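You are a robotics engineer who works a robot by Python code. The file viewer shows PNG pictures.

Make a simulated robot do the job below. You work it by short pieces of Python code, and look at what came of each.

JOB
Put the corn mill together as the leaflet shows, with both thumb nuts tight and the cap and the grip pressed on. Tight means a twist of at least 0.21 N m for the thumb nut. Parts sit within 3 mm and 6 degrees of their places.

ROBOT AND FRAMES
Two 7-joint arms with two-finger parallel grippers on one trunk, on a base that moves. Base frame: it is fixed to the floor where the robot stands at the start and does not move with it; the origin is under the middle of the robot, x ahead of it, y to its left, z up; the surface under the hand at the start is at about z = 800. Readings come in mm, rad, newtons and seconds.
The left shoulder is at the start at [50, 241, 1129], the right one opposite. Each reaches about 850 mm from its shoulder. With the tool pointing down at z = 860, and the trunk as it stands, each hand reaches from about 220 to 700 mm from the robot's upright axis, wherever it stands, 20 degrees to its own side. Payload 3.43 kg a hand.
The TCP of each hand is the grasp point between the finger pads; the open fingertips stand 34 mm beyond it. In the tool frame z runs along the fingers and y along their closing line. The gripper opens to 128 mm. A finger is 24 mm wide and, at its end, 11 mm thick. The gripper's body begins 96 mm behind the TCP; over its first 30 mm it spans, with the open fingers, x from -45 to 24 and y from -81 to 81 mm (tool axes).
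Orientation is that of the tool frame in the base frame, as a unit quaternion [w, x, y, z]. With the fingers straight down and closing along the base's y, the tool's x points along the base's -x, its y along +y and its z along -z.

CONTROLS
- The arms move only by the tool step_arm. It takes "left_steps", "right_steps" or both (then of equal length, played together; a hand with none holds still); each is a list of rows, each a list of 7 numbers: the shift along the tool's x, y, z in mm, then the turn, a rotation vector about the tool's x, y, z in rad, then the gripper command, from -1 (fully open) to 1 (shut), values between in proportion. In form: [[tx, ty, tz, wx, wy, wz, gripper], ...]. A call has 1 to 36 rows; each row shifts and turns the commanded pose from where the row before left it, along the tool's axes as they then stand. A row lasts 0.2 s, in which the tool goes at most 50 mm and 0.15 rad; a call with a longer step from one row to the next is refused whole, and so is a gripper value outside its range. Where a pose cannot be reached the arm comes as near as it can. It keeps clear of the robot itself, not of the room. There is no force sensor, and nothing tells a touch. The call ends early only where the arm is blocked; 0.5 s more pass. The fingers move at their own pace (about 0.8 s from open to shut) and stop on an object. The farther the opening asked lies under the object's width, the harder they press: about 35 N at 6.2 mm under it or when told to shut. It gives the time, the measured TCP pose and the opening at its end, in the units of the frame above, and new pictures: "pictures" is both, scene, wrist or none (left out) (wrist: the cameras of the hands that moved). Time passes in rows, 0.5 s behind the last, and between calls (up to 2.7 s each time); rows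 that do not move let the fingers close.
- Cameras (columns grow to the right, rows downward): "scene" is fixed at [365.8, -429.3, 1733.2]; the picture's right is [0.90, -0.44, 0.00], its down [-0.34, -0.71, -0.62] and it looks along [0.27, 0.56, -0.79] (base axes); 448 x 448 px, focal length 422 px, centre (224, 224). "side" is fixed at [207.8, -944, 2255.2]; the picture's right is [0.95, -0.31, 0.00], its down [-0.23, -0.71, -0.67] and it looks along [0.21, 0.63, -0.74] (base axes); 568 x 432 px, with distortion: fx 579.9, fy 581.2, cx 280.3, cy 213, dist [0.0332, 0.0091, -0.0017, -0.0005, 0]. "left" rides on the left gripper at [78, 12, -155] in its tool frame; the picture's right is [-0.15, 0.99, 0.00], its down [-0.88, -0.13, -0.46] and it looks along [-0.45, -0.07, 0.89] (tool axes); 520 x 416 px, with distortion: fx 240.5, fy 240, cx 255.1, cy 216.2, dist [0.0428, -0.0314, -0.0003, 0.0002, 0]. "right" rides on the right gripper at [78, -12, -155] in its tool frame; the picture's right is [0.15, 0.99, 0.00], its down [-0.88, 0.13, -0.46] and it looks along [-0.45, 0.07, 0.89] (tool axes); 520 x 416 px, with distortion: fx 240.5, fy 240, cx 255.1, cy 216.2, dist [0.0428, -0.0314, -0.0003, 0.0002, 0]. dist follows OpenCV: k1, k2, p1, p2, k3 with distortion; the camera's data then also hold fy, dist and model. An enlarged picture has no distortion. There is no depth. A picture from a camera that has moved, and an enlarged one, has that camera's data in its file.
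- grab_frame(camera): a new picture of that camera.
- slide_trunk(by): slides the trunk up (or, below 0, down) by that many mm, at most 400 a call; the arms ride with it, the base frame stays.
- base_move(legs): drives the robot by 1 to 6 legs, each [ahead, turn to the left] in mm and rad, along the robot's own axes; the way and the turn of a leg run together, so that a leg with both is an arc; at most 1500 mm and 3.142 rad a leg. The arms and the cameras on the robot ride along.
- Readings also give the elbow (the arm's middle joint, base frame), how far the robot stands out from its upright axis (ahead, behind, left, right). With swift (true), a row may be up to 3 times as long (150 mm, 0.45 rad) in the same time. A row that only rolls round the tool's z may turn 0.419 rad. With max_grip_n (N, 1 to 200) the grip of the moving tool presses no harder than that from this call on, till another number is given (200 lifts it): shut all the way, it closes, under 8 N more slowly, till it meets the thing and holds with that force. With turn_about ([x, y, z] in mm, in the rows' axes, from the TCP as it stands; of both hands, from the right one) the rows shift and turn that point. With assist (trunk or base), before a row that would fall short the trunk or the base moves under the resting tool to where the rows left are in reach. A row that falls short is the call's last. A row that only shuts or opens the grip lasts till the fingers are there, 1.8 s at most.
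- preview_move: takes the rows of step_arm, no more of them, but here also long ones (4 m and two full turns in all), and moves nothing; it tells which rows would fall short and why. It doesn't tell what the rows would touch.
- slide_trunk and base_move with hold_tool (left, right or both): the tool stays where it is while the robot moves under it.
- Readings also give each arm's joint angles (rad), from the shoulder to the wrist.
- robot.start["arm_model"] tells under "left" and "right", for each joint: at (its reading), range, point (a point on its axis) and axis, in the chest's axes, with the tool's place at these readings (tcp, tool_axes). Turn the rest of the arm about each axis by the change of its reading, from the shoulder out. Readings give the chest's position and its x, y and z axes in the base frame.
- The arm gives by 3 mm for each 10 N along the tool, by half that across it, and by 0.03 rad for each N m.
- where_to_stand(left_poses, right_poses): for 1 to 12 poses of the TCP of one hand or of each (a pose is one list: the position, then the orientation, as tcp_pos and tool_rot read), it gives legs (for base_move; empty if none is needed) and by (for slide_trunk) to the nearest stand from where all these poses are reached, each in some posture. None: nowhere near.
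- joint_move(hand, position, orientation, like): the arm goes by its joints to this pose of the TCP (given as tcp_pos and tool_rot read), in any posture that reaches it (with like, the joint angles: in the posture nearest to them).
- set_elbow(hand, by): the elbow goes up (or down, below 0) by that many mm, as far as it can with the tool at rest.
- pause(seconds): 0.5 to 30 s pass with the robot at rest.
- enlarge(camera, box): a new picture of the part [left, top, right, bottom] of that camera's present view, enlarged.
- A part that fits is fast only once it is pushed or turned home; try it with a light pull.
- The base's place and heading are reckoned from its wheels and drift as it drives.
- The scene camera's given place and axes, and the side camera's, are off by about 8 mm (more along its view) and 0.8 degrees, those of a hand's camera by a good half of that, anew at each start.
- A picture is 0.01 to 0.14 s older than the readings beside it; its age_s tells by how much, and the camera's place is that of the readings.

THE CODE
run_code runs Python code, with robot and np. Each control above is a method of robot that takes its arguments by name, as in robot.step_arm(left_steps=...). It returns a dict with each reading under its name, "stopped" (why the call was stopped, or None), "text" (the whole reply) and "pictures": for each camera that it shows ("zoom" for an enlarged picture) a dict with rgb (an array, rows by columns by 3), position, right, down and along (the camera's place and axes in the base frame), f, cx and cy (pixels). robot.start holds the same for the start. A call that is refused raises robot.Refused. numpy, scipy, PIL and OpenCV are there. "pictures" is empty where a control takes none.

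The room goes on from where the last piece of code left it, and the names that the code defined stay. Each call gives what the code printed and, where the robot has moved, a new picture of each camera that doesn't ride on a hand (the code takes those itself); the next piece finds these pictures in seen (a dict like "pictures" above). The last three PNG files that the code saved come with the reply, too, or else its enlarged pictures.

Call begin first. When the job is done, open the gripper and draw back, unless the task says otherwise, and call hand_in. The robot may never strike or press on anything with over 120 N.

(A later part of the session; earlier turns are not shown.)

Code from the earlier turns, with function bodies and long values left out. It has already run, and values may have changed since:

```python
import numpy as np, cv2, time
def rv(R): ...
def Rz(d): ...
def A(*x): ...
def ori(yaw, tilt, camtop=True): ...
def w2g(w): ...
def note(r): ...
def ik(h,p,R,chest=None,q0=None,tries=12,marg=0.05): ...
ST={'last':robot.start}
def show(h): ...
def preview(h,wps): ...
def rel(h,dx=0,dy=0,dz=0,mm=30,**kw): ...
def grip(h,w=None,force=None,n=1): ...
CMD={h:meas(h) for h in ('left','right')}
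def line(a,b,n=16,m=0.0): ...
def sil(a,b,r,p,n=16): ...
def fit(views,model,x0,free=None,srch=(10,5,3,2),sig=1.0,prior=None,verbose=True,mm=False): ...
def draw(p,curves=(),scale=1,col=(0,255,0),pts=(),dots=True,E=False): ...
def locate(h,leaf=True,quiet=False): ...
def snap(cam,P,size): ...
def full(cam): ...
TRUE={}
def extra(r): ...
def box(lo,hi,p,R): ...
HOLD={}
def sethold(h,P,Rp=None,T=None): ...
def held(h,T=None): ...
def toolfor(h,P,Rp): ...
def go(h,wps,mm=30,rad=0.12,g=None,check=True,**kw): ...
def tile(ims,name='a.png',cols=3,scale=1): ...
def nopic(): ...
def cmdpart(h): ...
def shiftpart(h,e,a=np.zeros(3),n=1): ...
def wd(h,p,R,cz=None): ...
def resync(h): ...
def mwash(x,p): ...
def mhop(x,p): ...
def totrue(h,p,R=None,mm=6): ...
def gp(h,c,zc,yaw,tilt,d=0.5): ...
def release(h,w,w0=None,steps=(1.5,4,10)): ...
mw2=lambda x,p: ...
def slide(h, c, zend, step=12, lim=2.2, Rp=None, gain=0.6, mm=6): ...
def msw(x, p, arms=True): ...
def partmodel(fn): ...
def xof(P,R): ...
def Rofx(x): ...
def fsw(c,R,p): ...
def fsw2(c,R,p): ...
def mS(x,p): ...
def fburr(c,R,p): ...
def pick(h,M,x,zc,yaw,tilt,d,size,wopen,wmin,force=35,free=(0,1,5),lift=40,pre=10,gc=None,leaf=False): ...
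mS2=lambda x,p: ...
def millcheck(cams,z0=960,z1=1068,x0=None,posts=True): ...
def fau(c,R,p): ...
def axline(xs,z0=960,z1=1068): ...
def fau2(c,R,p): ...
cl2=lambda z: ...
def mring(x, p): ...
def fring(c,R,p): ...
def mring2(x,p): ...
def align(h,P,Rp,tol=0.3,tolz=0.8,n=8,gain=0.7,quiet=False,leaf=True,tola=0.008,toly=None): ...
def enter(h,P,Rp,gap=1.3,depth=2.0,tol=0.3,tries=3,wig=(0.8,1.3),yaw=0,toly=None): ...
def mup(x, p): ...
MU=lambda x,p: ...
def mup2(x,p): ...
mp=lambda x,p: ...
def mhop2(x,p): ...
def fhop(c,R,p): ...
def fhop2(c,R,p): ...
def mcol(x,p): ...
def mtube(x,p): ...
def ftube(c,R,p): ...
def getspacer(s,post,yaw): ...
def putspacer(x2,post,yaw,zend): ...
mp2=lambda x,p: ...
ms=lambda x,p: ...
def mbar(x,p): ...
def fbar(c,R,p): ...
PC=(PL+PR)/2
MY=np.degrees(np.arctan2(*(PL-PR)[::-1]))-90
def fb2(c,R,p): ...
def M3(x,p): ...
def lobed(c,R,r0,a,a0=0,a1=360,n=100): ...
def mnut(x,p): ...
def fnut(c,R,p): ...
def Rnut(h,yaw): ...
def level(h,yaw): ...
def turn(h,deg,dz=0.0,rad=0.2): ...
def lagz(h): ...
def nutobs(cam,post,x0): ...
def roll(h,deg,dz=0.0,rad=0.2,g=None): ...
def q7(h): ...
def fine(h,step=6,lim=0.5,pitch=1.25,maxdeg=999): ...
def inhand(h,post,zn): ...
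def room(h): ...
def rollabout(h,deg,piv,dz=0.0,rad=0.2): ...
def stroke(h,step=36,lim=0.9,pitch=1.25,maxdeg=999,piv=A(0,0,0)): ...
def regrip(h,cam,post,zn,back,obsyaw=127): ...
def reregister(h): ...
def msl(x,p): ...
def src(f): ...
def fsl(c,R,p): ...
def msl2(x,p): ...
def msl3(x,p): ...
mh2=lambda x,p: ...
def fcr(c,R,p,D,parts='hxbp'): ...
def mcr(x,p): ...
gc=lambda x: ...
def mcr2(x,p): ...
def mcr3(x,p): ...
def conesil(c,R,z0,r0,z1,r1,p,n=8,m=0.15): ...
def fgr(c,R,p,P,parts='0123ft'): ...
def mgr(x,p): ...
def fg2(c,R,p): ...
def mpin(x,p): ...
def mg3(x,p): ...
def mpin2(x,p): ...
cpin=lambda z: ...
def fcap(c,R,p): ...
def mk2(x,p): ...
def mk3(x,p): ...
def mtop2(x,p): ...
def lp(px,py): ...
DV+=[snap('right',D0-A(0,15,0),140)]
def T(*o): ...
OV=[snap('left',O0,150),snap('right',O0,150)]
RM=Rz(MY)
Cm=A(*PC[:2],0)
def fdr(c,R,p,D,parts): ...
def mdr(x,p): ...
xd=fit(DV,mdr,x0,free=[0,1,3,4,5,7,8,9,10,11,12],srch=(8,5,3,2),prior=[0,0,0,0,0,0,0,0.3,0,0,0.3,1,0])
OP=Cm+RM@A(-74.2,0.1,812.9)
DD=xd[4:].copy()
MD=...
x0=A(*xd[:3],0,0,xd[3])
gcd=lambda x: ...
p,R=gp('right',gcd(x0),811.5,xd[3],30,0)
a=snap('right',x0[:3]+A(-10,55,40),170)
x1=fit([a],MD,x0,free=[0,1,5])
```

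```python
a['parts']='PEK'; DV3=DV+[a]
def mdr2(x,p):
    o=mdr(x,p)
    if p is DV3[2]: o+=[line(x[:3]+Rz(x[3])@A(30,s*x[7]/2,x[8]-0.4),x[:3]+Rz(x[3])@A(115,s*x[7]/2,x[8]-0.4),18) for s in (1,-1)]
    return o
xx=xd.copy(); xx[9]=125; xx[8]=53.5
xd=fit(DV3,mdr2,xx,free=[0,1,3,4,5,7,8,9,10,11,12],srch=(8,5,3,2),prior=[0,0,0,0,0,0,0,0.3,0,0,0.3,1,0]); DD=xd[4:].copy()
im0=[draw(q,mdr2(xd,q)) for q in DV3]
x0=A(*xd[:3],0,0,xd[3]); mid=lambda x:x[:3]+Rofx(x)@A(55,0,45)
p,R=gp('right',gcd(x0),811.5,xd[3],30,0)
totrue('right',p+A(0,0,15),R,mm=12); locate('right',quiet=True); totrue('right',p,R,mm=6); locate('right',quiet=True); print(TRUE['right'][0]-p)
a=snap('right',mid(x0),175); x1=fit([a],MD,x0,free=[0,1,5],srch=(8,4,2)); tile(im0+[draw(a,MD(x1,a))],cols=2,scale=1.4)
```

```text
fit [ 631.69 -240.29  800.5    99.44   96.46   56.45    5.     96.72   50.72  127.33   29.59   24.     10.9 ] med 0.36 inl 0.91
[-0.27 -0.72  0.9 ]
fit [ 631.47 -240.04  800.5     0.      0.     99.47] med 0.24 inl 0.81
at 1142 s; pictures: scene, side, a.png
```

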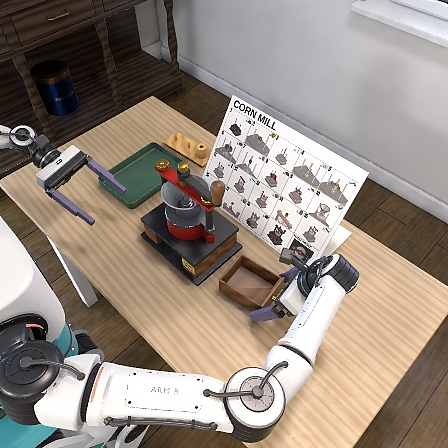

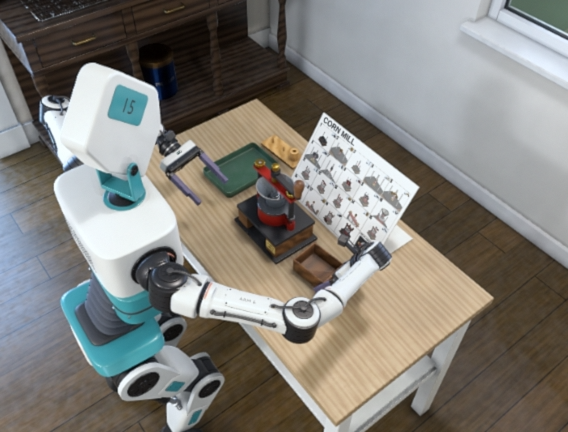

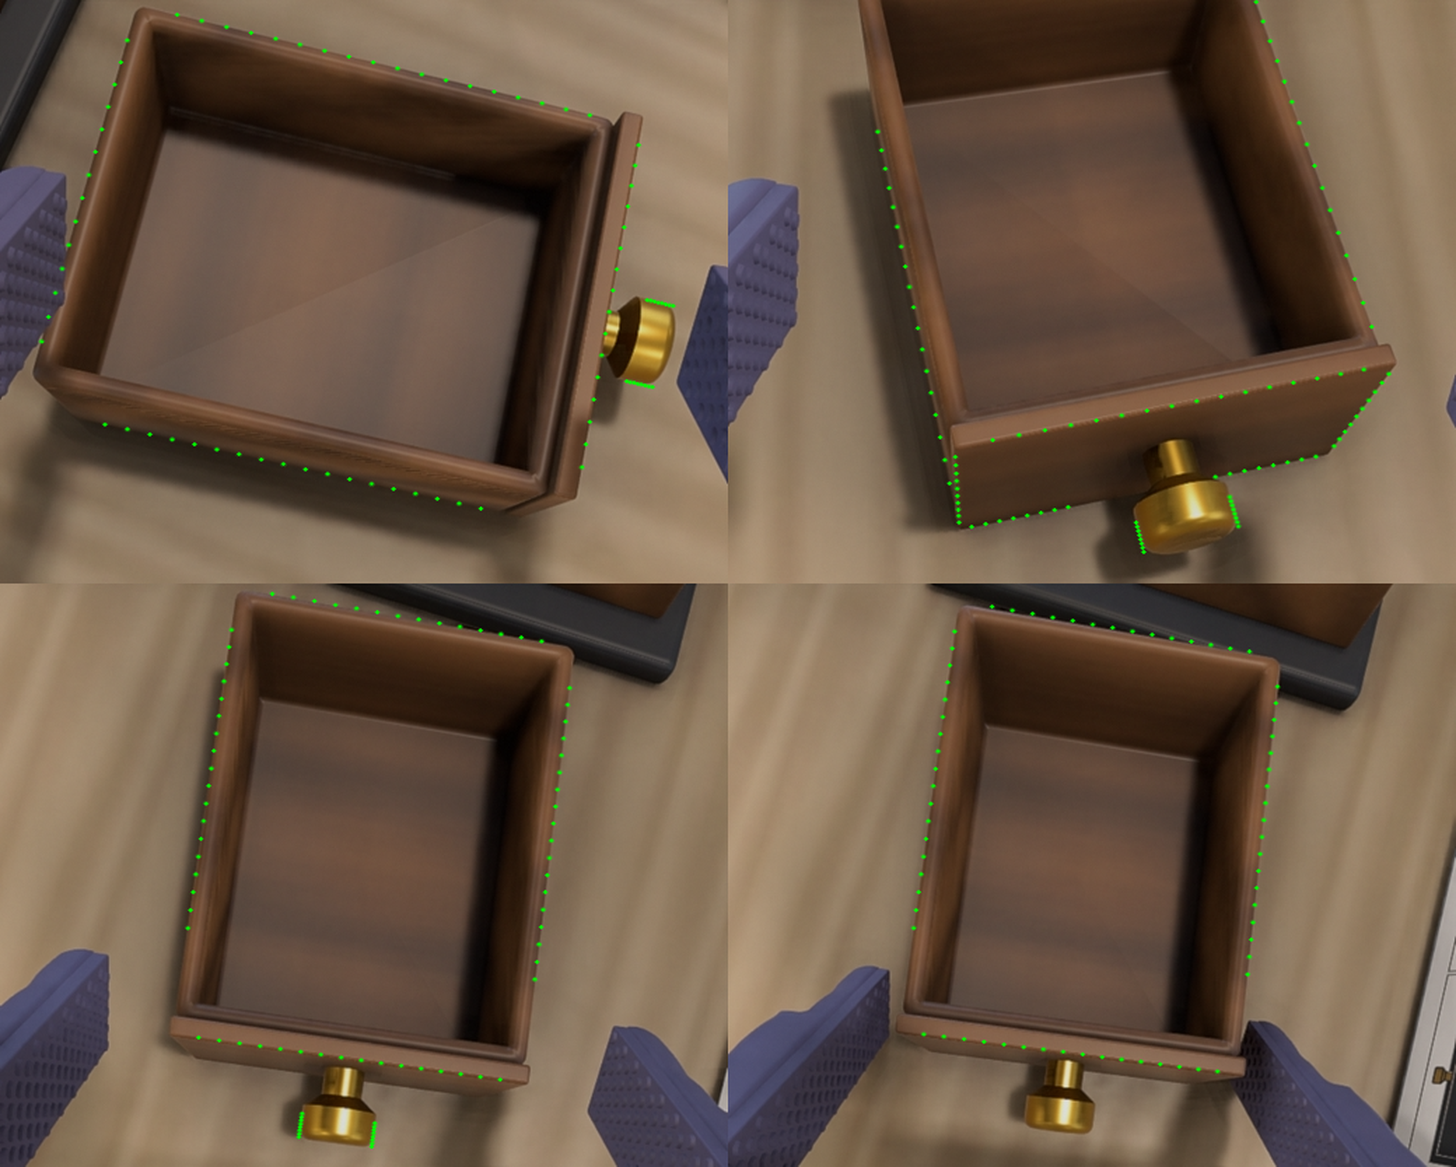

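```python
grip('right',None,force=35); locate('right',quiet=True); print('w',ST['last']['right_width'])
a=snap('right',mid(x1),175); x1=fit([a],MD,x1,free=[0,1,5],srch=(8,4,2)); sethold('right',x1[:3],Rofx(x1)); ims=[draw(a,MD(x1,a))]
assert ST['last']['right_width']>88
rel('right',dy=-8,dz=30,mm=8); locate('right',quiet=True); xe=xof(*held('right'))
a=snap('right',mid(xe),175); x2=fit([a],MD,xe,free=[0,1,5],srch=(8,4,2)); print(x2-xe); ims+=[draw(a,MD(xe,a))]
tile(ims,cols=2,scale=1.6); print(HOLD['right'][0])
```

```text
w 96.8
fit [ 632.13 -240.03  800.5     0.      0.     99.63] med 0.31 inl 0.81
fit [ 630.66 -247.95  830.38   -0.13    0.05   99.58] med 0.27 inl 0.80
[ 0.    0.    0.    0.    0.   -0.03]
[-19.33  -0.6   42.51]
at 1144 s; pictures: scene, side, a.png
```

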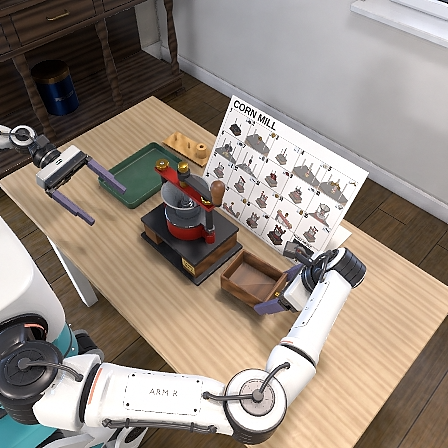

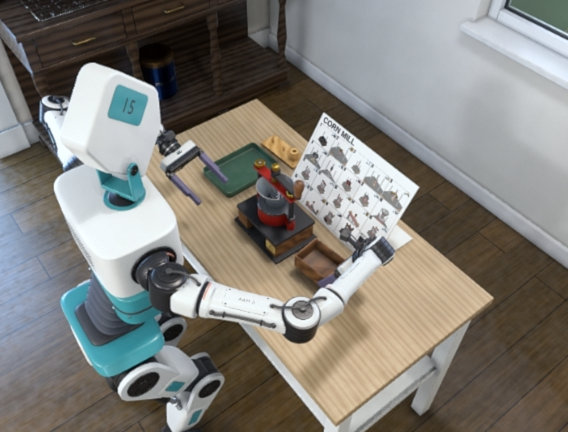

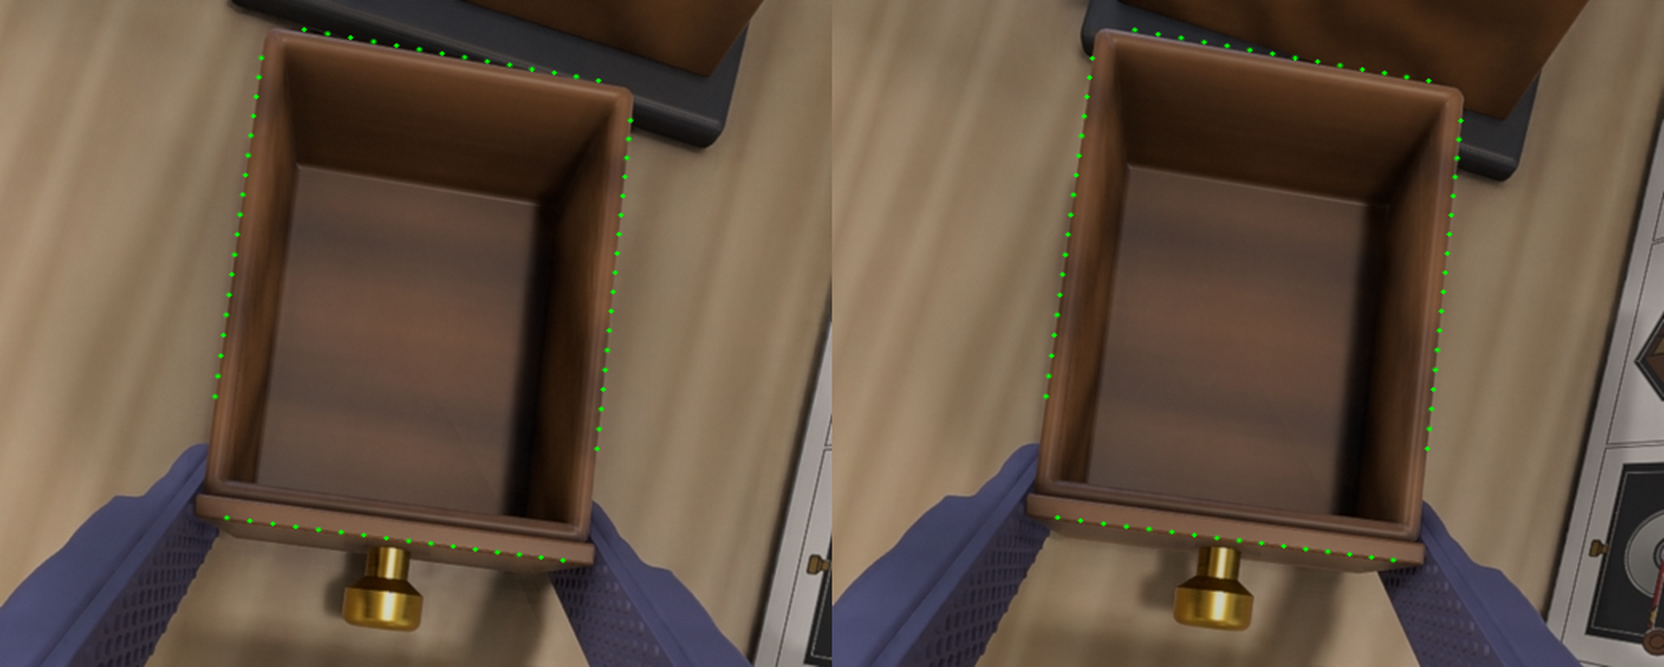

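```python
def dpose(u,v,z,yaw): return toolfor('right',A(u,v,z),Rz(yaw))
st=OP+RM@A(-140,0,6)
W=[dpose(530,-260,832,92),dpose(440,-130,832,85),dpose(400,-50,830,50),dpose(392,10,826,18),dpose(*st,MY)]
for p,R in W: print(p,wd('right',p,R)[0].round(0))
print(preview('right',W)['text'][:700])
print(preview('right',W+[dpose(*(OP+RM@A(-28,0,1)),MY)])['text'][:700])
```

```text
[ 530.84 -264.42  878.49] 433.0
[ 440.29 -134.49  878.49] 290.0
[397.66 -53.84 876.49] 184.0
[387.98   7.98 872.49] 211.0
[393.68  29.31 865.39] 257.0
right hand would fall short: row 6, 7, 8, 9 (row 6: joint 4 at its end (1 is at the shoulder); short by 43.0 mm and 0.297 rad; the last pose is in reach with the trunk moved by 50.0 mm; with assist the robot looks for a place from which the rows are in reach)
right hand would fall short: row 6, 7, 8, 9, 10, 11 (row 6: joint 4 at its end (1 is at the shoulder); short by 43.0 mm and 0.297 rad; another posture of the arm reaches the last pose; with assist the robot looks for a place from which the rows are in reach)
at 1144 s; pictures: scene, side
```

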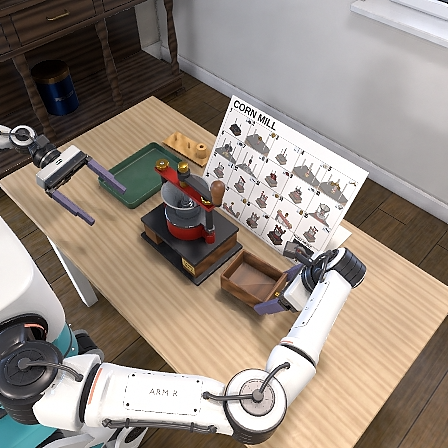

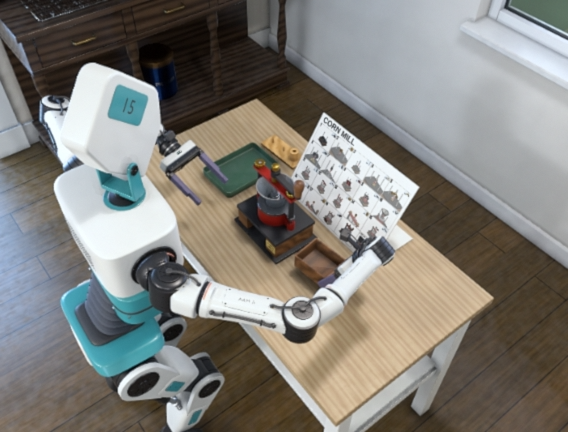

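```python
r=note(robot.base_move(legs=[[-130,0]])); print(r['stopped'],extra(r),r['robot x, y, heading'])
resync('left');resync('right');show('left');show('right')
go('left',[(A(450,260,1010),ori(-50,62)),(A(520,280,1030),ori(-25,60))],mm=25)
reregister('left'); locate('left'); locate('right')
```

```text
None [] [-44.6, 41.3, 0.302]
left p [346.  227.5 931. ] yaw/tilt/roll [-74.8  64.8  -0.3] w 110.4 q [ 0.49  1.51 -0.83  2.19 -0.67  0.61 -1.36] elb [  54.  604. 1106.] chestz 1131.4 stop None
right p [ 502.4 -250.5  878.8] yaw/tilt/roll [99.2 29.6 -0.3] w 96.8 q [ 1.43  0.9  -1.48  1.15 -1.12  1.48 -1.53] elb [ 228. -416. 1101.] chestz 1131.4 stop None
reregister n 83 med 0.07 shift [1.1 0.1 0.8] rot [-0.09 -0.01 -0.  ]
left leaf n 93 med 0.04 true-read [-0.27 -0.04  0.66] [-0.09 -0.05  0.02]
right no leaflet fix 2
at 1149 s; pictures: scene, side, 4176_zoom.png, 4178_zoom.png, 4179_zoom.png
```

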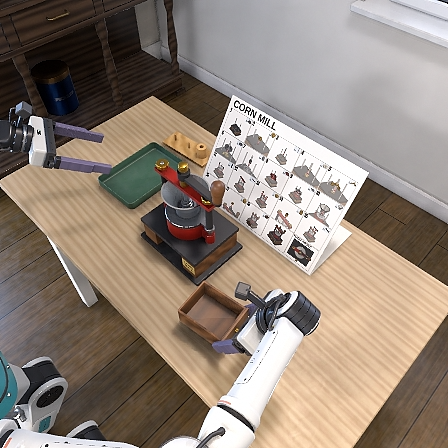

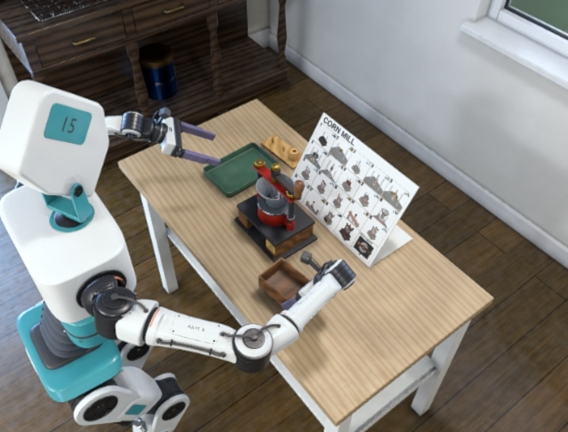

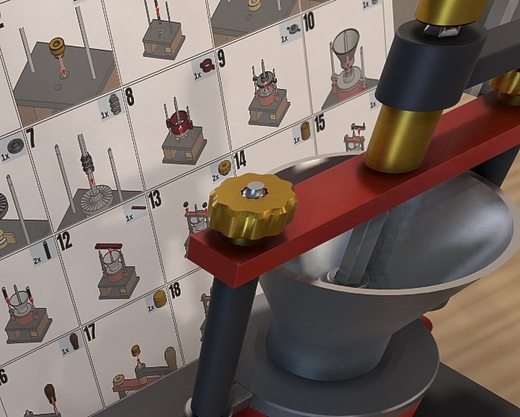

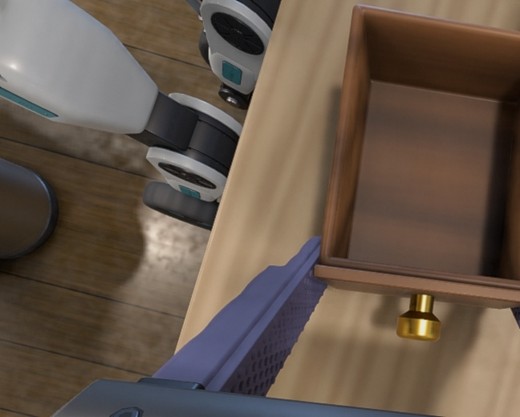

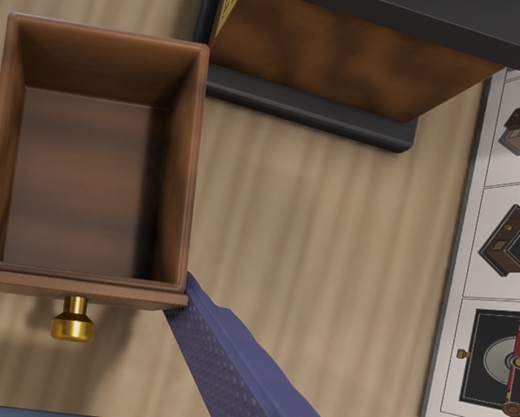

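```python
W=[dpose(440,-200,832,85),dpose(395,-70,830,52),dpose(385,5,826,18),dpose(*st,MY)]
for p,R in W: print(p,wd('right',p,R)[0].round(0))
go('right',W,mm=20,rad=0.1); show('right')
go('left',[(A(470,215,915),ori(-62,68))],mm=22); show('left')
locate('right'); locate('left')
def mop(x,p):
    c=x[:3];R=Rz(x[3]);w=x[4]/2;P=lambda *v:c+R@A(*v); d=R.T@(p['position']-c)
    return [line(P(0,s*w,2),P(0,s*w,42),12) for s in (1,-1)]+[line(P(0,s*w,0),P(0,s*88,0),10,0.1) for s in (1,-1)]
xo=A(*OP,MY,101.5); xe=xof(*held('right'))
a=snap('right',OP+A(-30,0,25),170); b=snap('left',OP+A(-20,0,25),140)
def alld(c,R): 
    return box(A(0,-48.3,0),A(126,48.3,51),c,R)
tile([draw(q,mop(xo,q)+[line(e[0],e[1],14) for e in alld(*held('right'))]) for q in (a,b)],cols=2,scale=1.8)
```

```text
[ 440.29 -204.49  878.49] 434.0
[392.8  -73.92 876.49] 305.0
[380.98   2.98 872.49] 298.0
[393.68  29.31 865.39] 339.0
right p [392.7  28.3 863.7] yaw/tilt/roll [ 1.3 29.8 -0.3] w 96.8 q [ 1.31  0.34 -1.57  2.1  -2.35  1.68  1.68] elb [ 308. -279. 1062.] chestz 1139.0 stop None
left p [470.1 215.5 913.7] yaw/tilt/roll [-61.6  67.8  -0. ] w 110.4 q [ 0.58  1.14 -0.82  1.91 -1.09  0.54 -0.98] elb [ 113.  571. 1028.] chestz 1139.0 stop None
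right no leaflet fix 0
left leaf n 78 med 0.06 true-read [ 0.13 -1.5  -0.79] [-0.05  0.02 -0.12]
at 1158 s; pictures: scene, side, a.png
```

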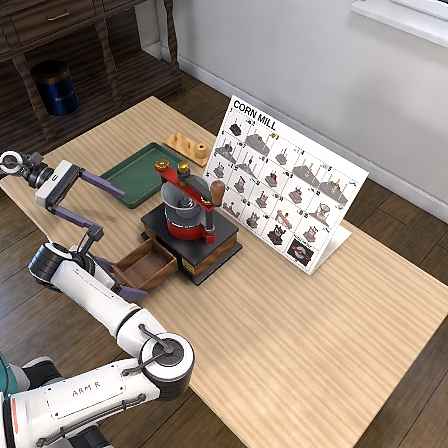

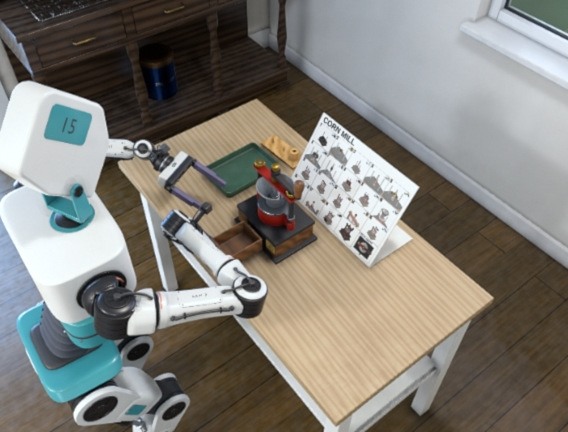

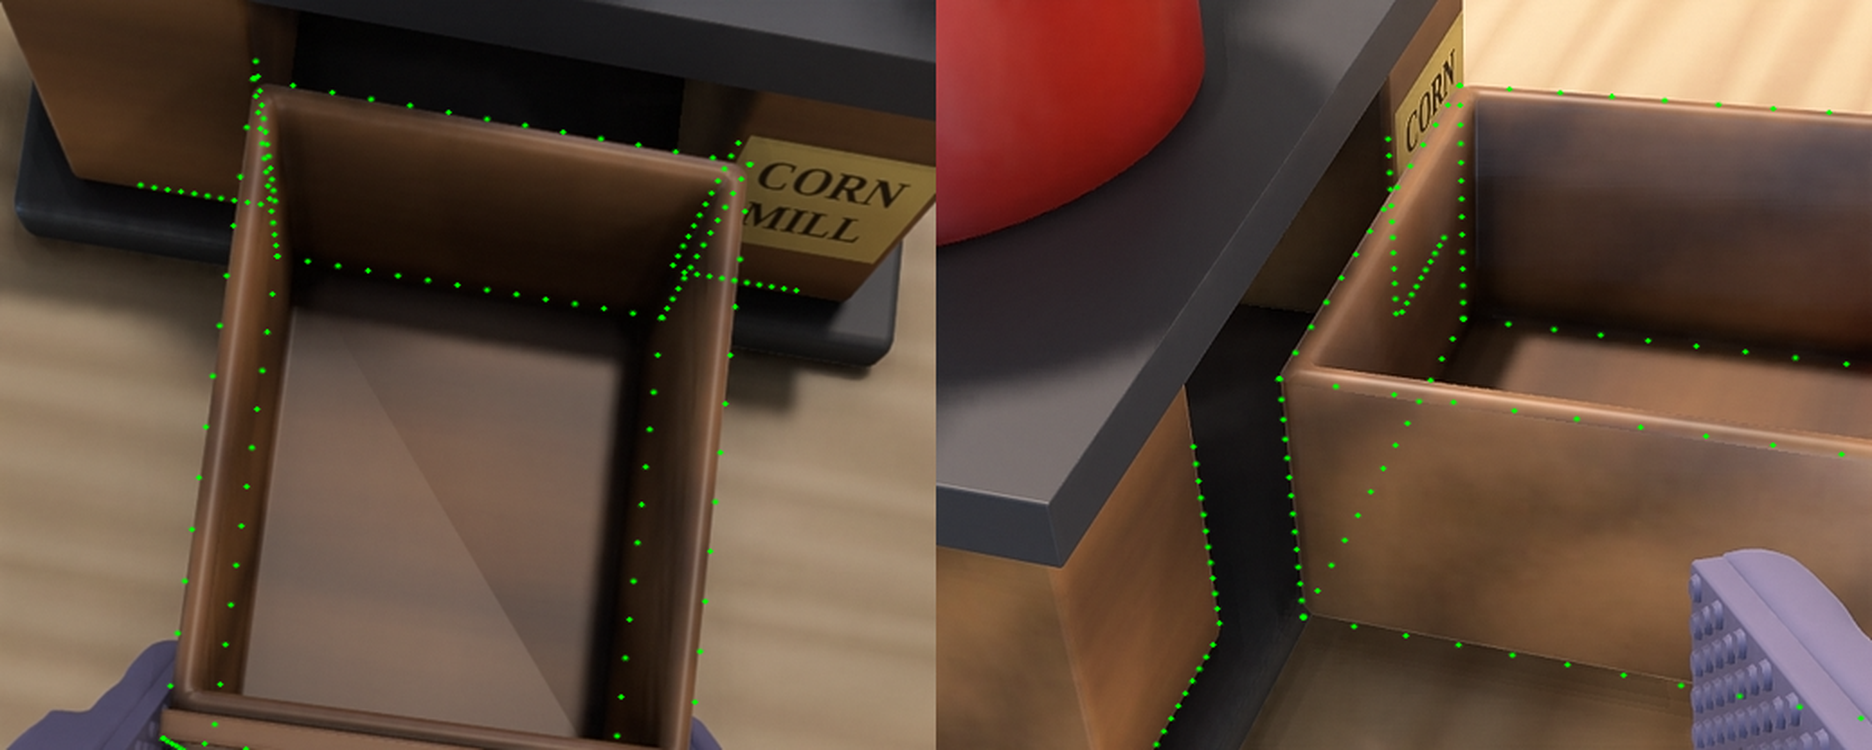

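```python
def inop(P,R):
    e=RM.T@(P+R@A(126,0,0)-OP); f=RM.T@(P-OP); return 'back',e.round(1),'front',f.round(1),'rot',np.degrees(rv(RM.T@R)).round(2)
def mmill(x,p):
    c=x[:3];R=Rz(x[3]);P=lambda *v:c+R@A(*v)
    return [line(P(0,s*x[4],2),P(0,s*x[4],45),14) for s in (1,-1)]+[line(P(0,s*68,0),P(0,s*(x[4]-4),0),8) for s in (1,-1)]
locate('right',False,quiet=True); a=snap('right',OP+A(0,0,25),205)
xm=fit([a],mmill,A(*OP,MY,97),free=[0,1,3,4],srch=(10,5,2),prior=[0,0,0,1,0]); print(RM.T@(xm[:3]-OP))
def mdl(x,p):
    c=x[:3];R=Rofx(x);P=lambda *v:c+R@A(*v); f=RM.T@(c-OP); x1=min(122,-f[0]-16); x0_=max(30,x1-70)
    return [line(P(x0_,48.2,0.3),P(x1,48.2,0.3),16),line(P(x0_,-47.8,51.3),P(x1-5,-47.8,51.3),16)]
xl=fit([b],mdl,xe,free=[1,2],srch=(8,4,2)); print(xl-xe)
print(inop(*held('right'))); print(inop(xl[:3],Rofx(xl)))
tile([draw(a,mmill(xm,a)),draw(b,mdl(xl,b))],cols=2,scale=1.6)
```

```text
fit [537.14  35.74 812.9    1.65  99.1 ] med 0.12 inl 0.93
[-0.85  1.32  0.  ]
fit [396.51  29.13 817.59   0.32   0.17   1.8 ] med 0.15 inl 1.00
[ 0.   -0.42 -0.04  0.    0.    0.  ]
('back', array([-15.6,  -0.4,   4.4]), 'front', array([-141.6,   -0.5,    4.7]), 'rot', array([0.32, 0.16, 0.04]))
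('back', array([-15.6,  -0.9,   4.3]), 'front', array([-141.6,   -1. ,    4.7]), 'rot', array([0.32, 0.16, 0.04]))
at 1158 s; pictures: a.png
```

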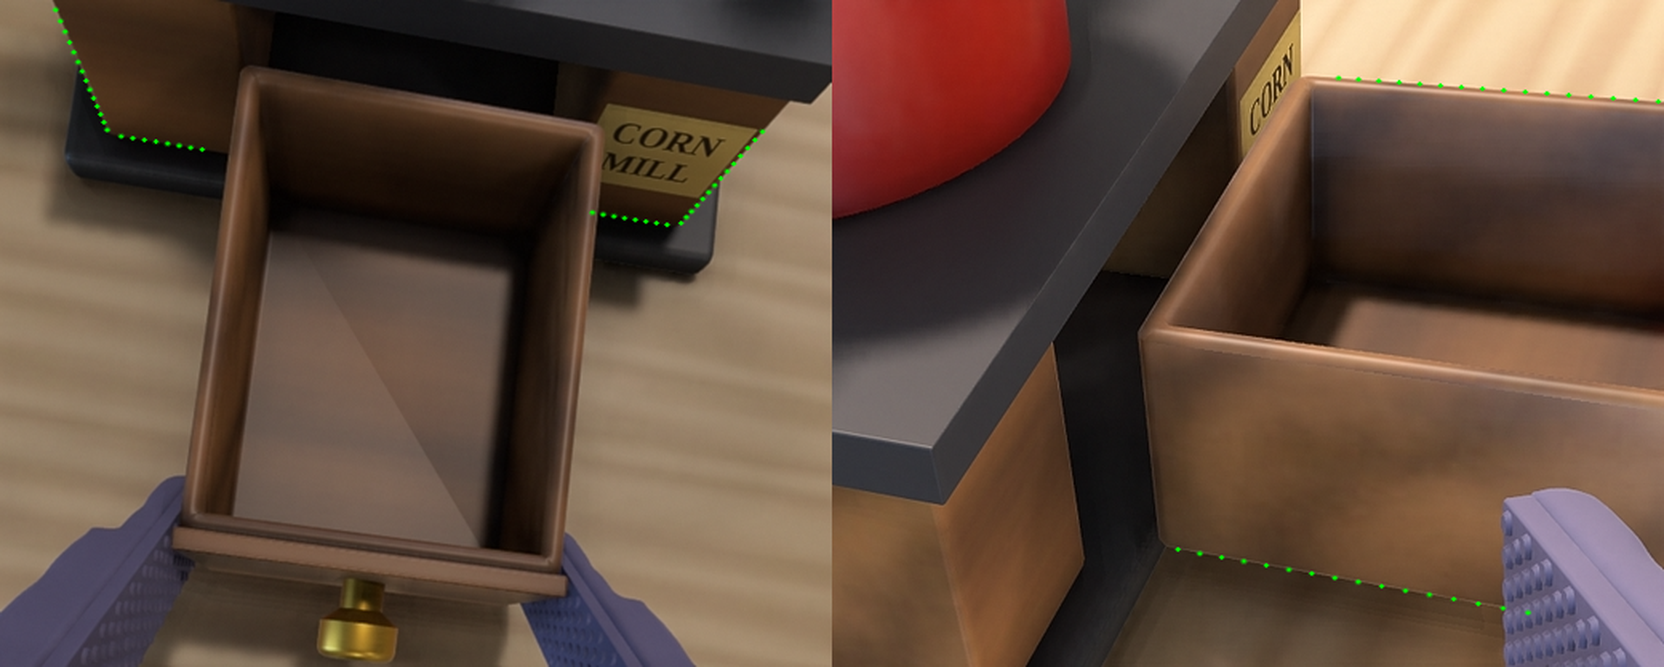

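```python
def drstat(tag=''):
    global xm
    locate('right',False,quiet=True); a=snap('right',OP+A(0,0,25),205); Pn,Rn=held('right'); Pc,_=cmdpart('right')
    m=fit([a],mmill,xm,free=[0,1,3],srch=(8,4,2),prior=[0,0,0,1,0],verbose=False); Rm_=Rz(m[3])
    back=Rm_.T@(Pn+Rn@A(126,0,0)-m[:3]); front=Rm_.T@(Pn-m[:3]); lag=RM.T@(Pn-Pc)
    print(tag,'back',back.round(1),'front',front.round(1),'lag',lag.round(1),'rot',np.degrees(rv(Rm_.T@Rn)).round(1),'w',ST['last']['right_width'])
    return back,front,lag,draw(a,mmill(m,a))
shiftpart('right',RM@A(8,1.3,-1.5),n=3); back,front,lag0,im=drstat()
ims=[]
for i,d in enumerate((4,4,5,8)):
    shiftpart('right',RM@A(d,-0.6*(back[1]+0.3),0.5*(2.8-back[2])),n=2); back,front,lag,im=drstat(str(i))
    if lag[0]-lag0[0]<-2.5: break
locate('left',quiet=True); tile([im,snap('left',OP+A(-20,0,25),140)['rgb']],cols=2,scale=1.6)
```

```text
back [-8.2 -0.1  2.8] front [-134.2   -0.2    3.2] lag [-1.8  0.1 -1.3] rot [0.2 0.1 0. ] w 96.8
0 back [-4.2  0.   1.9] front [-130.2   -0.3    2.3] lag [-3.2  0.4 -2.2] rot [0.2 0.2 0.1] w 96.8
1 back [ 0.3 -1.1  2.9] front [-125.7   -1.2    3.4] lag [-2.1 -1.4 -1.5] rot [0.2 0.2 0. ] w 96.8
2 back [ 4.4 -0.5  3.2] front [-121.6   -0.8    3.8] lag [-2.7 -0.6 -1. ] rot [0.2 0.3 0.1] w 96.8
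3 back [13.4 -0.2  2.9] front [-112.6   -0.4    3.2] lag [-1.6 -0.1 -1.4] rot [0.3 0.1 0.1] w 96.8
at 1162 s; pictures: scene, side, a.png
```

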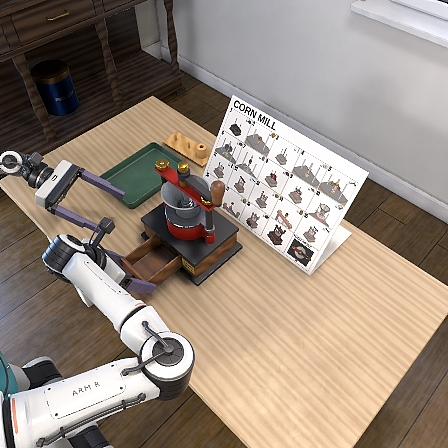

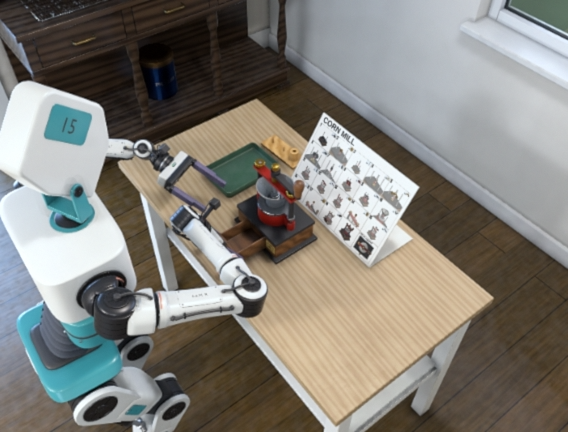

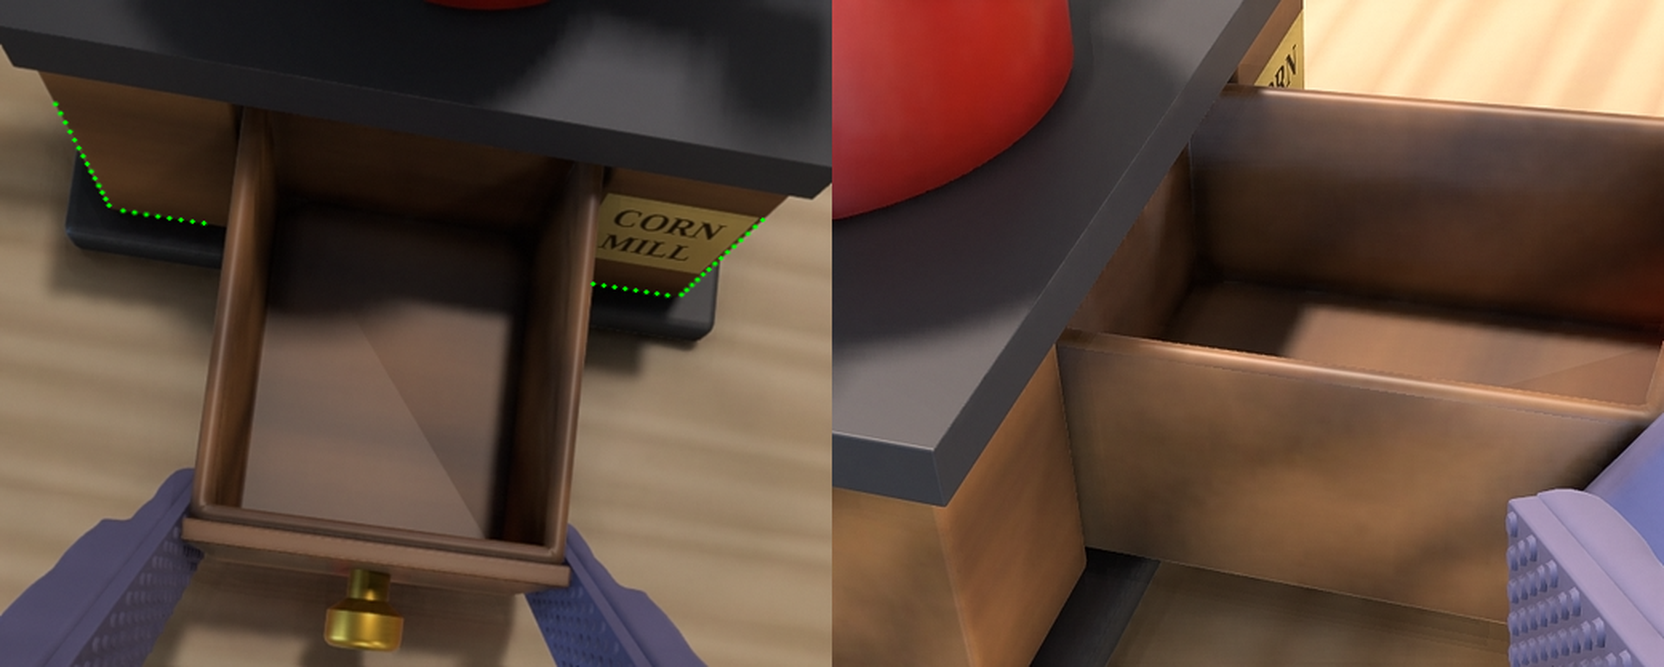

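```python
for i in range(8):
    d=min(12,-38-front[0])
    if d<1.5: break
    shiftpart('right',RM@A(d,-0.6*(back[1]+front[1])/2,0.5*(1.6-back[2])),n=2); back,front,lag,im=drstat(str(i))
    if lag[0]-lag0[0]<-2.5: print('lag'); break
locate('left',quiet=True); tile([im,snap('left',OP+A(-20,0,25),140)['rgb']],cols=2,scale=1.6)
```

```text
0 back [24.2  0.2  1.6] front [-101.8   -0.1    1.9] lag [-2.1 -0.6 -2.1] rot [0.3 0.1 0.1] w 96.8
1 back [37.4  0.3  1.8] front [-88.6   0.    2. ] lag [-1.5 -1.2 -2. ] rot [0.3 0.1 0.1] w 96.8
2 back [48.8 -0.6  3.2] front [-77.2  -0.8   3.5] lag [-1.6 -2.6 -0.4] rot [0.3 0.1 0.1] w 96.8
3 back [59.8  0.8  0.5] front [-66.2   0.7   1.1] lag [-2.5  0.1 -2. ] rot [0.3 0.3 0.1] w 96.8
4 back [71.8  0.2 -0.1] front [-54.2   0.1   0.2] lag [-2.6 -1.4 -3.4] rot [0.2 0.2 0. ] w 96.8
5 back [84.7  0.9  2. ] front [-41.3   0.7   2.2] lag [-2.9  0.6 -2.3] rot [0.3 0.1 0.1] w 96.8
6 back [88.4 -0.6  2.4] front [-37.6  -0.7   2.9] lag [-1.7 -0.5 -1.4] rot [0.2 0.2 0. ] w 96.8
at 1167 s; pictures: scene, side, a.png
```

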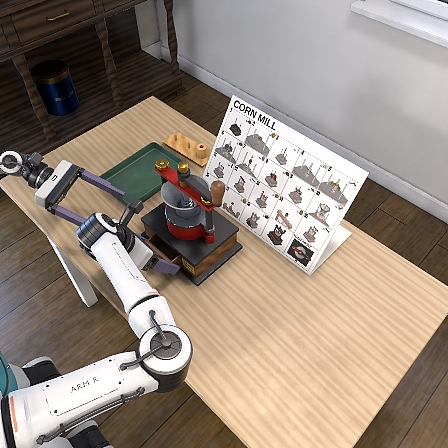

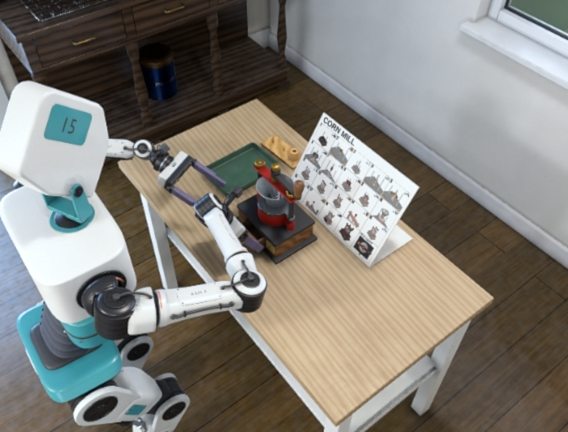

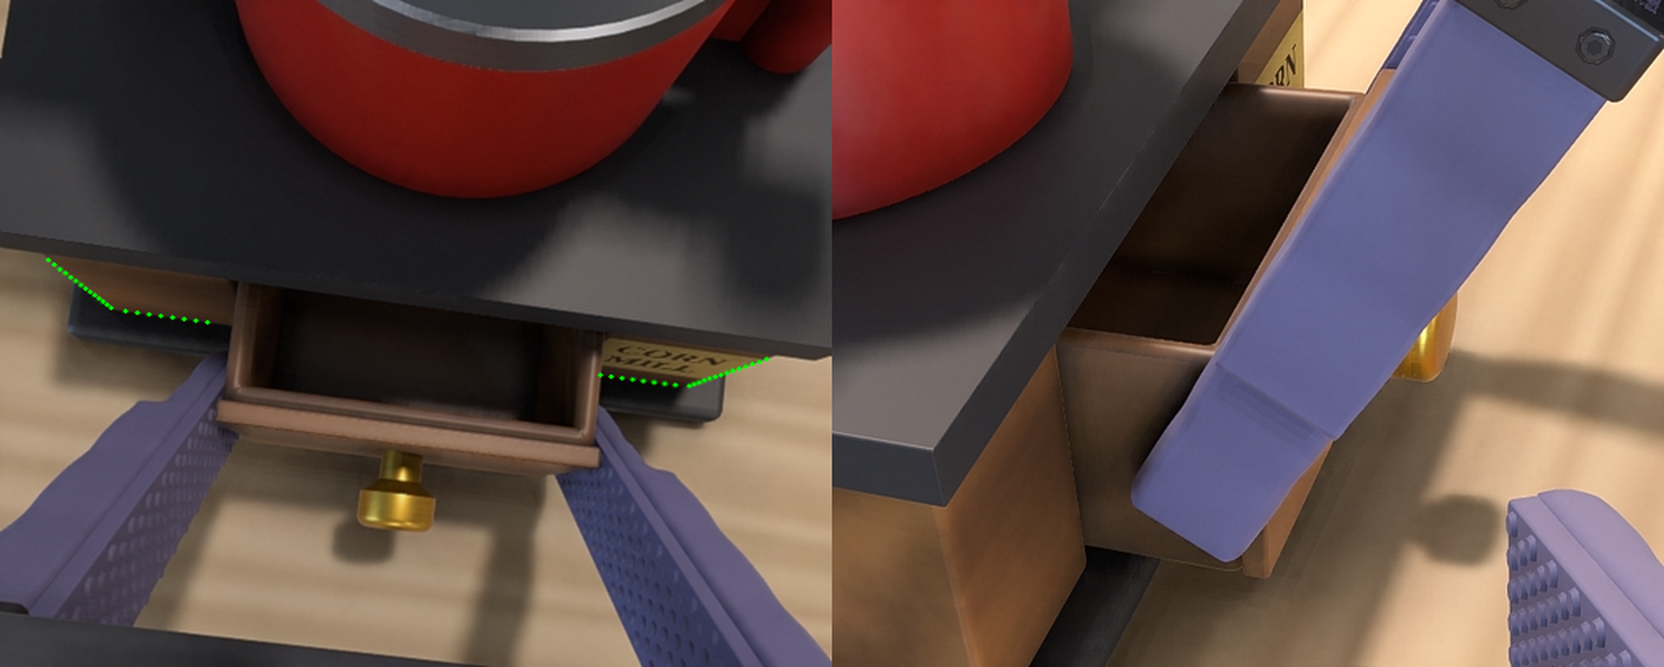

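```python
shiftpart('right',RM@A(0,0.5,-2.4),n=2); back,front,lag,im=drstat()
release('right',116,steps=(3,9))
p,R=CMD['right']; go('right',[(p+RM@A(-40,0,6),None)],mm=12); grip('right',40)
locate('right',False,quiet=True); a=snap('right',OP+A(-30,0,25),205)
m=fit([a],mmill,xm,free=[0,1,3],srch=(8,4,2),prior=[0,0,0,1,0])
def mfront(x,p):
    c=x[:3];R=Rz(x[3]);P=lambda *v:c+R@A(*v)
    return [line(P(0,-48,0),P(0,-14,0),8,0.1),line(P(0,14,0),P(0,48,0),8,0.1)]+sil(P(-21,0,x[4]),P(-15,0,x[4]),10.9,p,8)+[line(P(0,-48,56.4),P(0,48,56.4),16,0.05)]
xf=fit([a],mfront,A(*(m[:3]+RM@A(front[0],0,0)),MY,29.6),free=[0,1,3],srch=(6,3,2)); print(RM.T@(xf[:3]-m[:3]))
locate('left',quiet=True); tile([draw(a,mmill(m,a)+mfront(xf,a)),snap('left',OP+A(-30,0,25),140)['rgb']],cols=2,scale=1.6)
```

```text
back [88.2 -0.6  0.2] front [-37.8  -0.7   0.5] lag [-1.6 -1.5 -1.4] rot [0.2 0.1 0. ] w 96.8
fit [537.98  35.18 812.9    1.73  99.1 ] med 0.11 inl 0.89
fit [499.85  33.13 812.9    1.83  29.6 ] med 0.24 inl 0.96
[-38.18  -0.88   0.  ]
at 1172 s; pictures: scene, side, a.png
```

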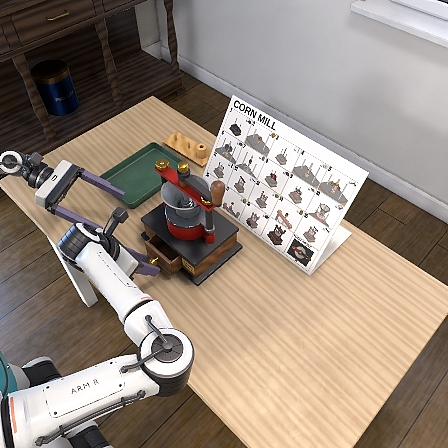

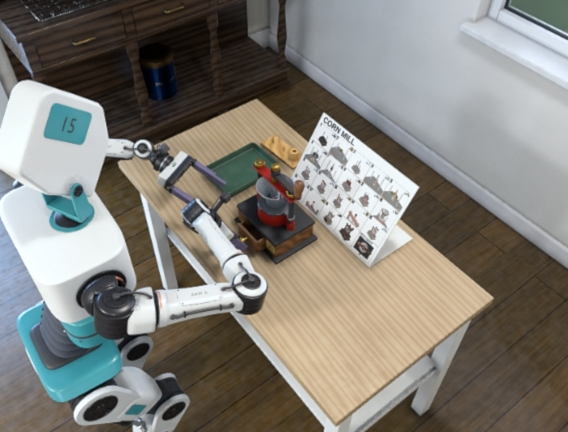

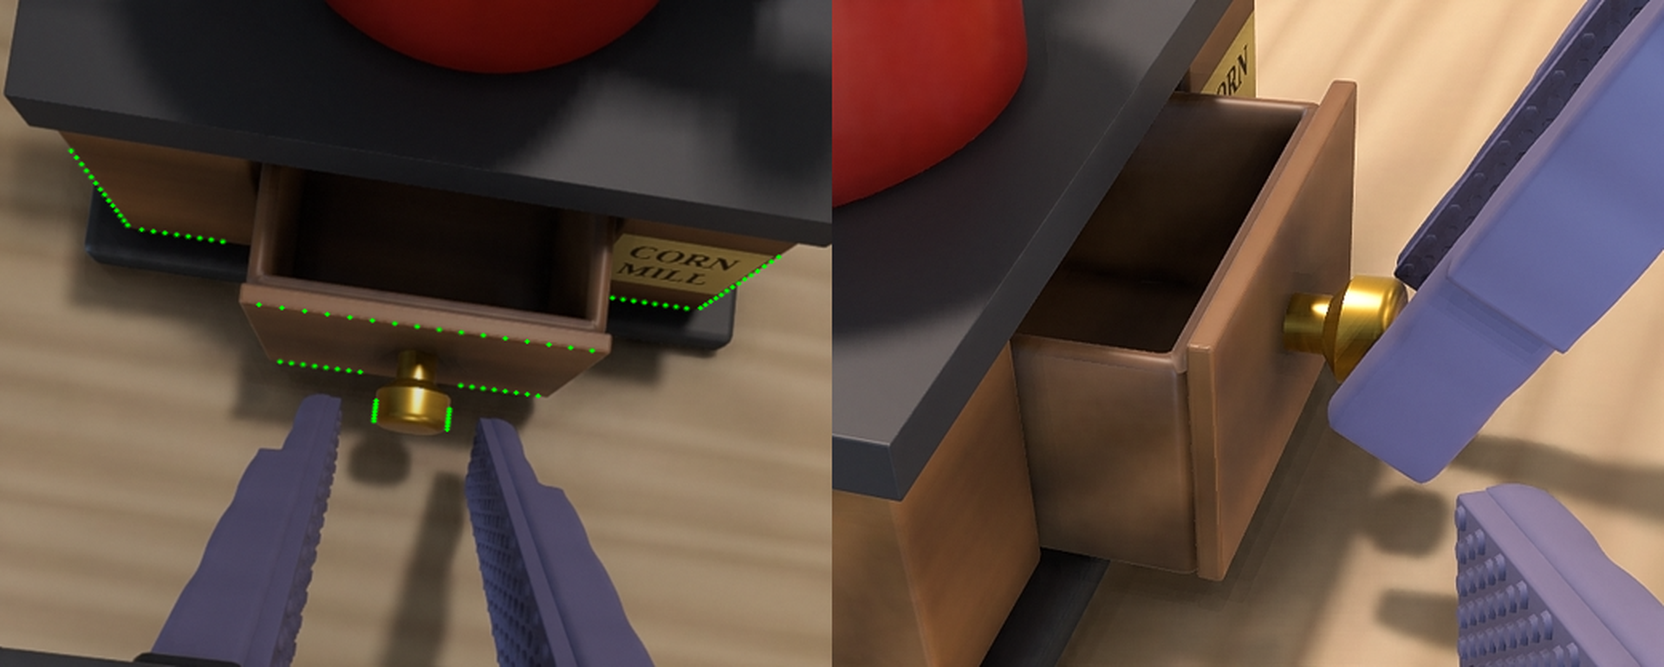

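```python
K=xf[:3]+RM@A(-19.5,0,29.6)
p,R=gp('right',K,K[2]-12.1,xf[3],30,6.9); totrue('right',p,R,mm=6); locate('right',False,quiet=True); print(TRUE['right'][0]-p)
if np.linalg.norm(TRUE['right'][0]-p)>1.0: totrue('right',p,R,mm=6); locate('right',False,quiet=True); print(TRUE['right'][0]-p)
grip('right',None,force=15); locate('right',False,quiet=True); print('w',ST['last']['right_width'])
sethold('right',xf[:3],Rz(xf[3]))
back,front,lag0,im=drstat()
for i in range(4):
    d=min(10,-9-front[0])
    if d<1.5: break
    shiftpart('right',RM@A(d,-0.6*front[1],0.4*(0.3-front[2])),n=2); back,front,lag,im=drstat(str(i))
    if lag[0]-lag0[0]<-2.5: print('lag'); break
locate('left',quiet=True); tile([im,snap('left',OP+A(-15,0,25),120)['rgb']],cols=2,scale=1.6)
```

```text
[-1.2   0.29 -0.48]
[-0.71 -0.87  1.38]
w 21.1
 back [88.4 -0.9  0. ] front [-37.6  -1.1   0. ] lag [-2.7 -1.6 -0.8] rot [-0.  -0.   0.1] w 21.1
0 back [97.8 -0.1 -0.5] front [-28.2  -0.3  -0.3] lag [-2.2 -1.5 -1.2] rot [0.1 0.1 0.1] w 21.1
1 back [108.5   0.7   0.1] front [-17.5   0.3   0.3] lag [-1.  -1.1 -0.8] rot [0.2 0.1 0.2] w 21.1
2 back [118.    0.1  -1.3] front [-8.  -0.1 -1. ] lag [-1.2 -1.4 -2.1] rot [0.1 0.1 0.1] w 21.1
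at 1178 s; pictures: scene, side, a.png
```

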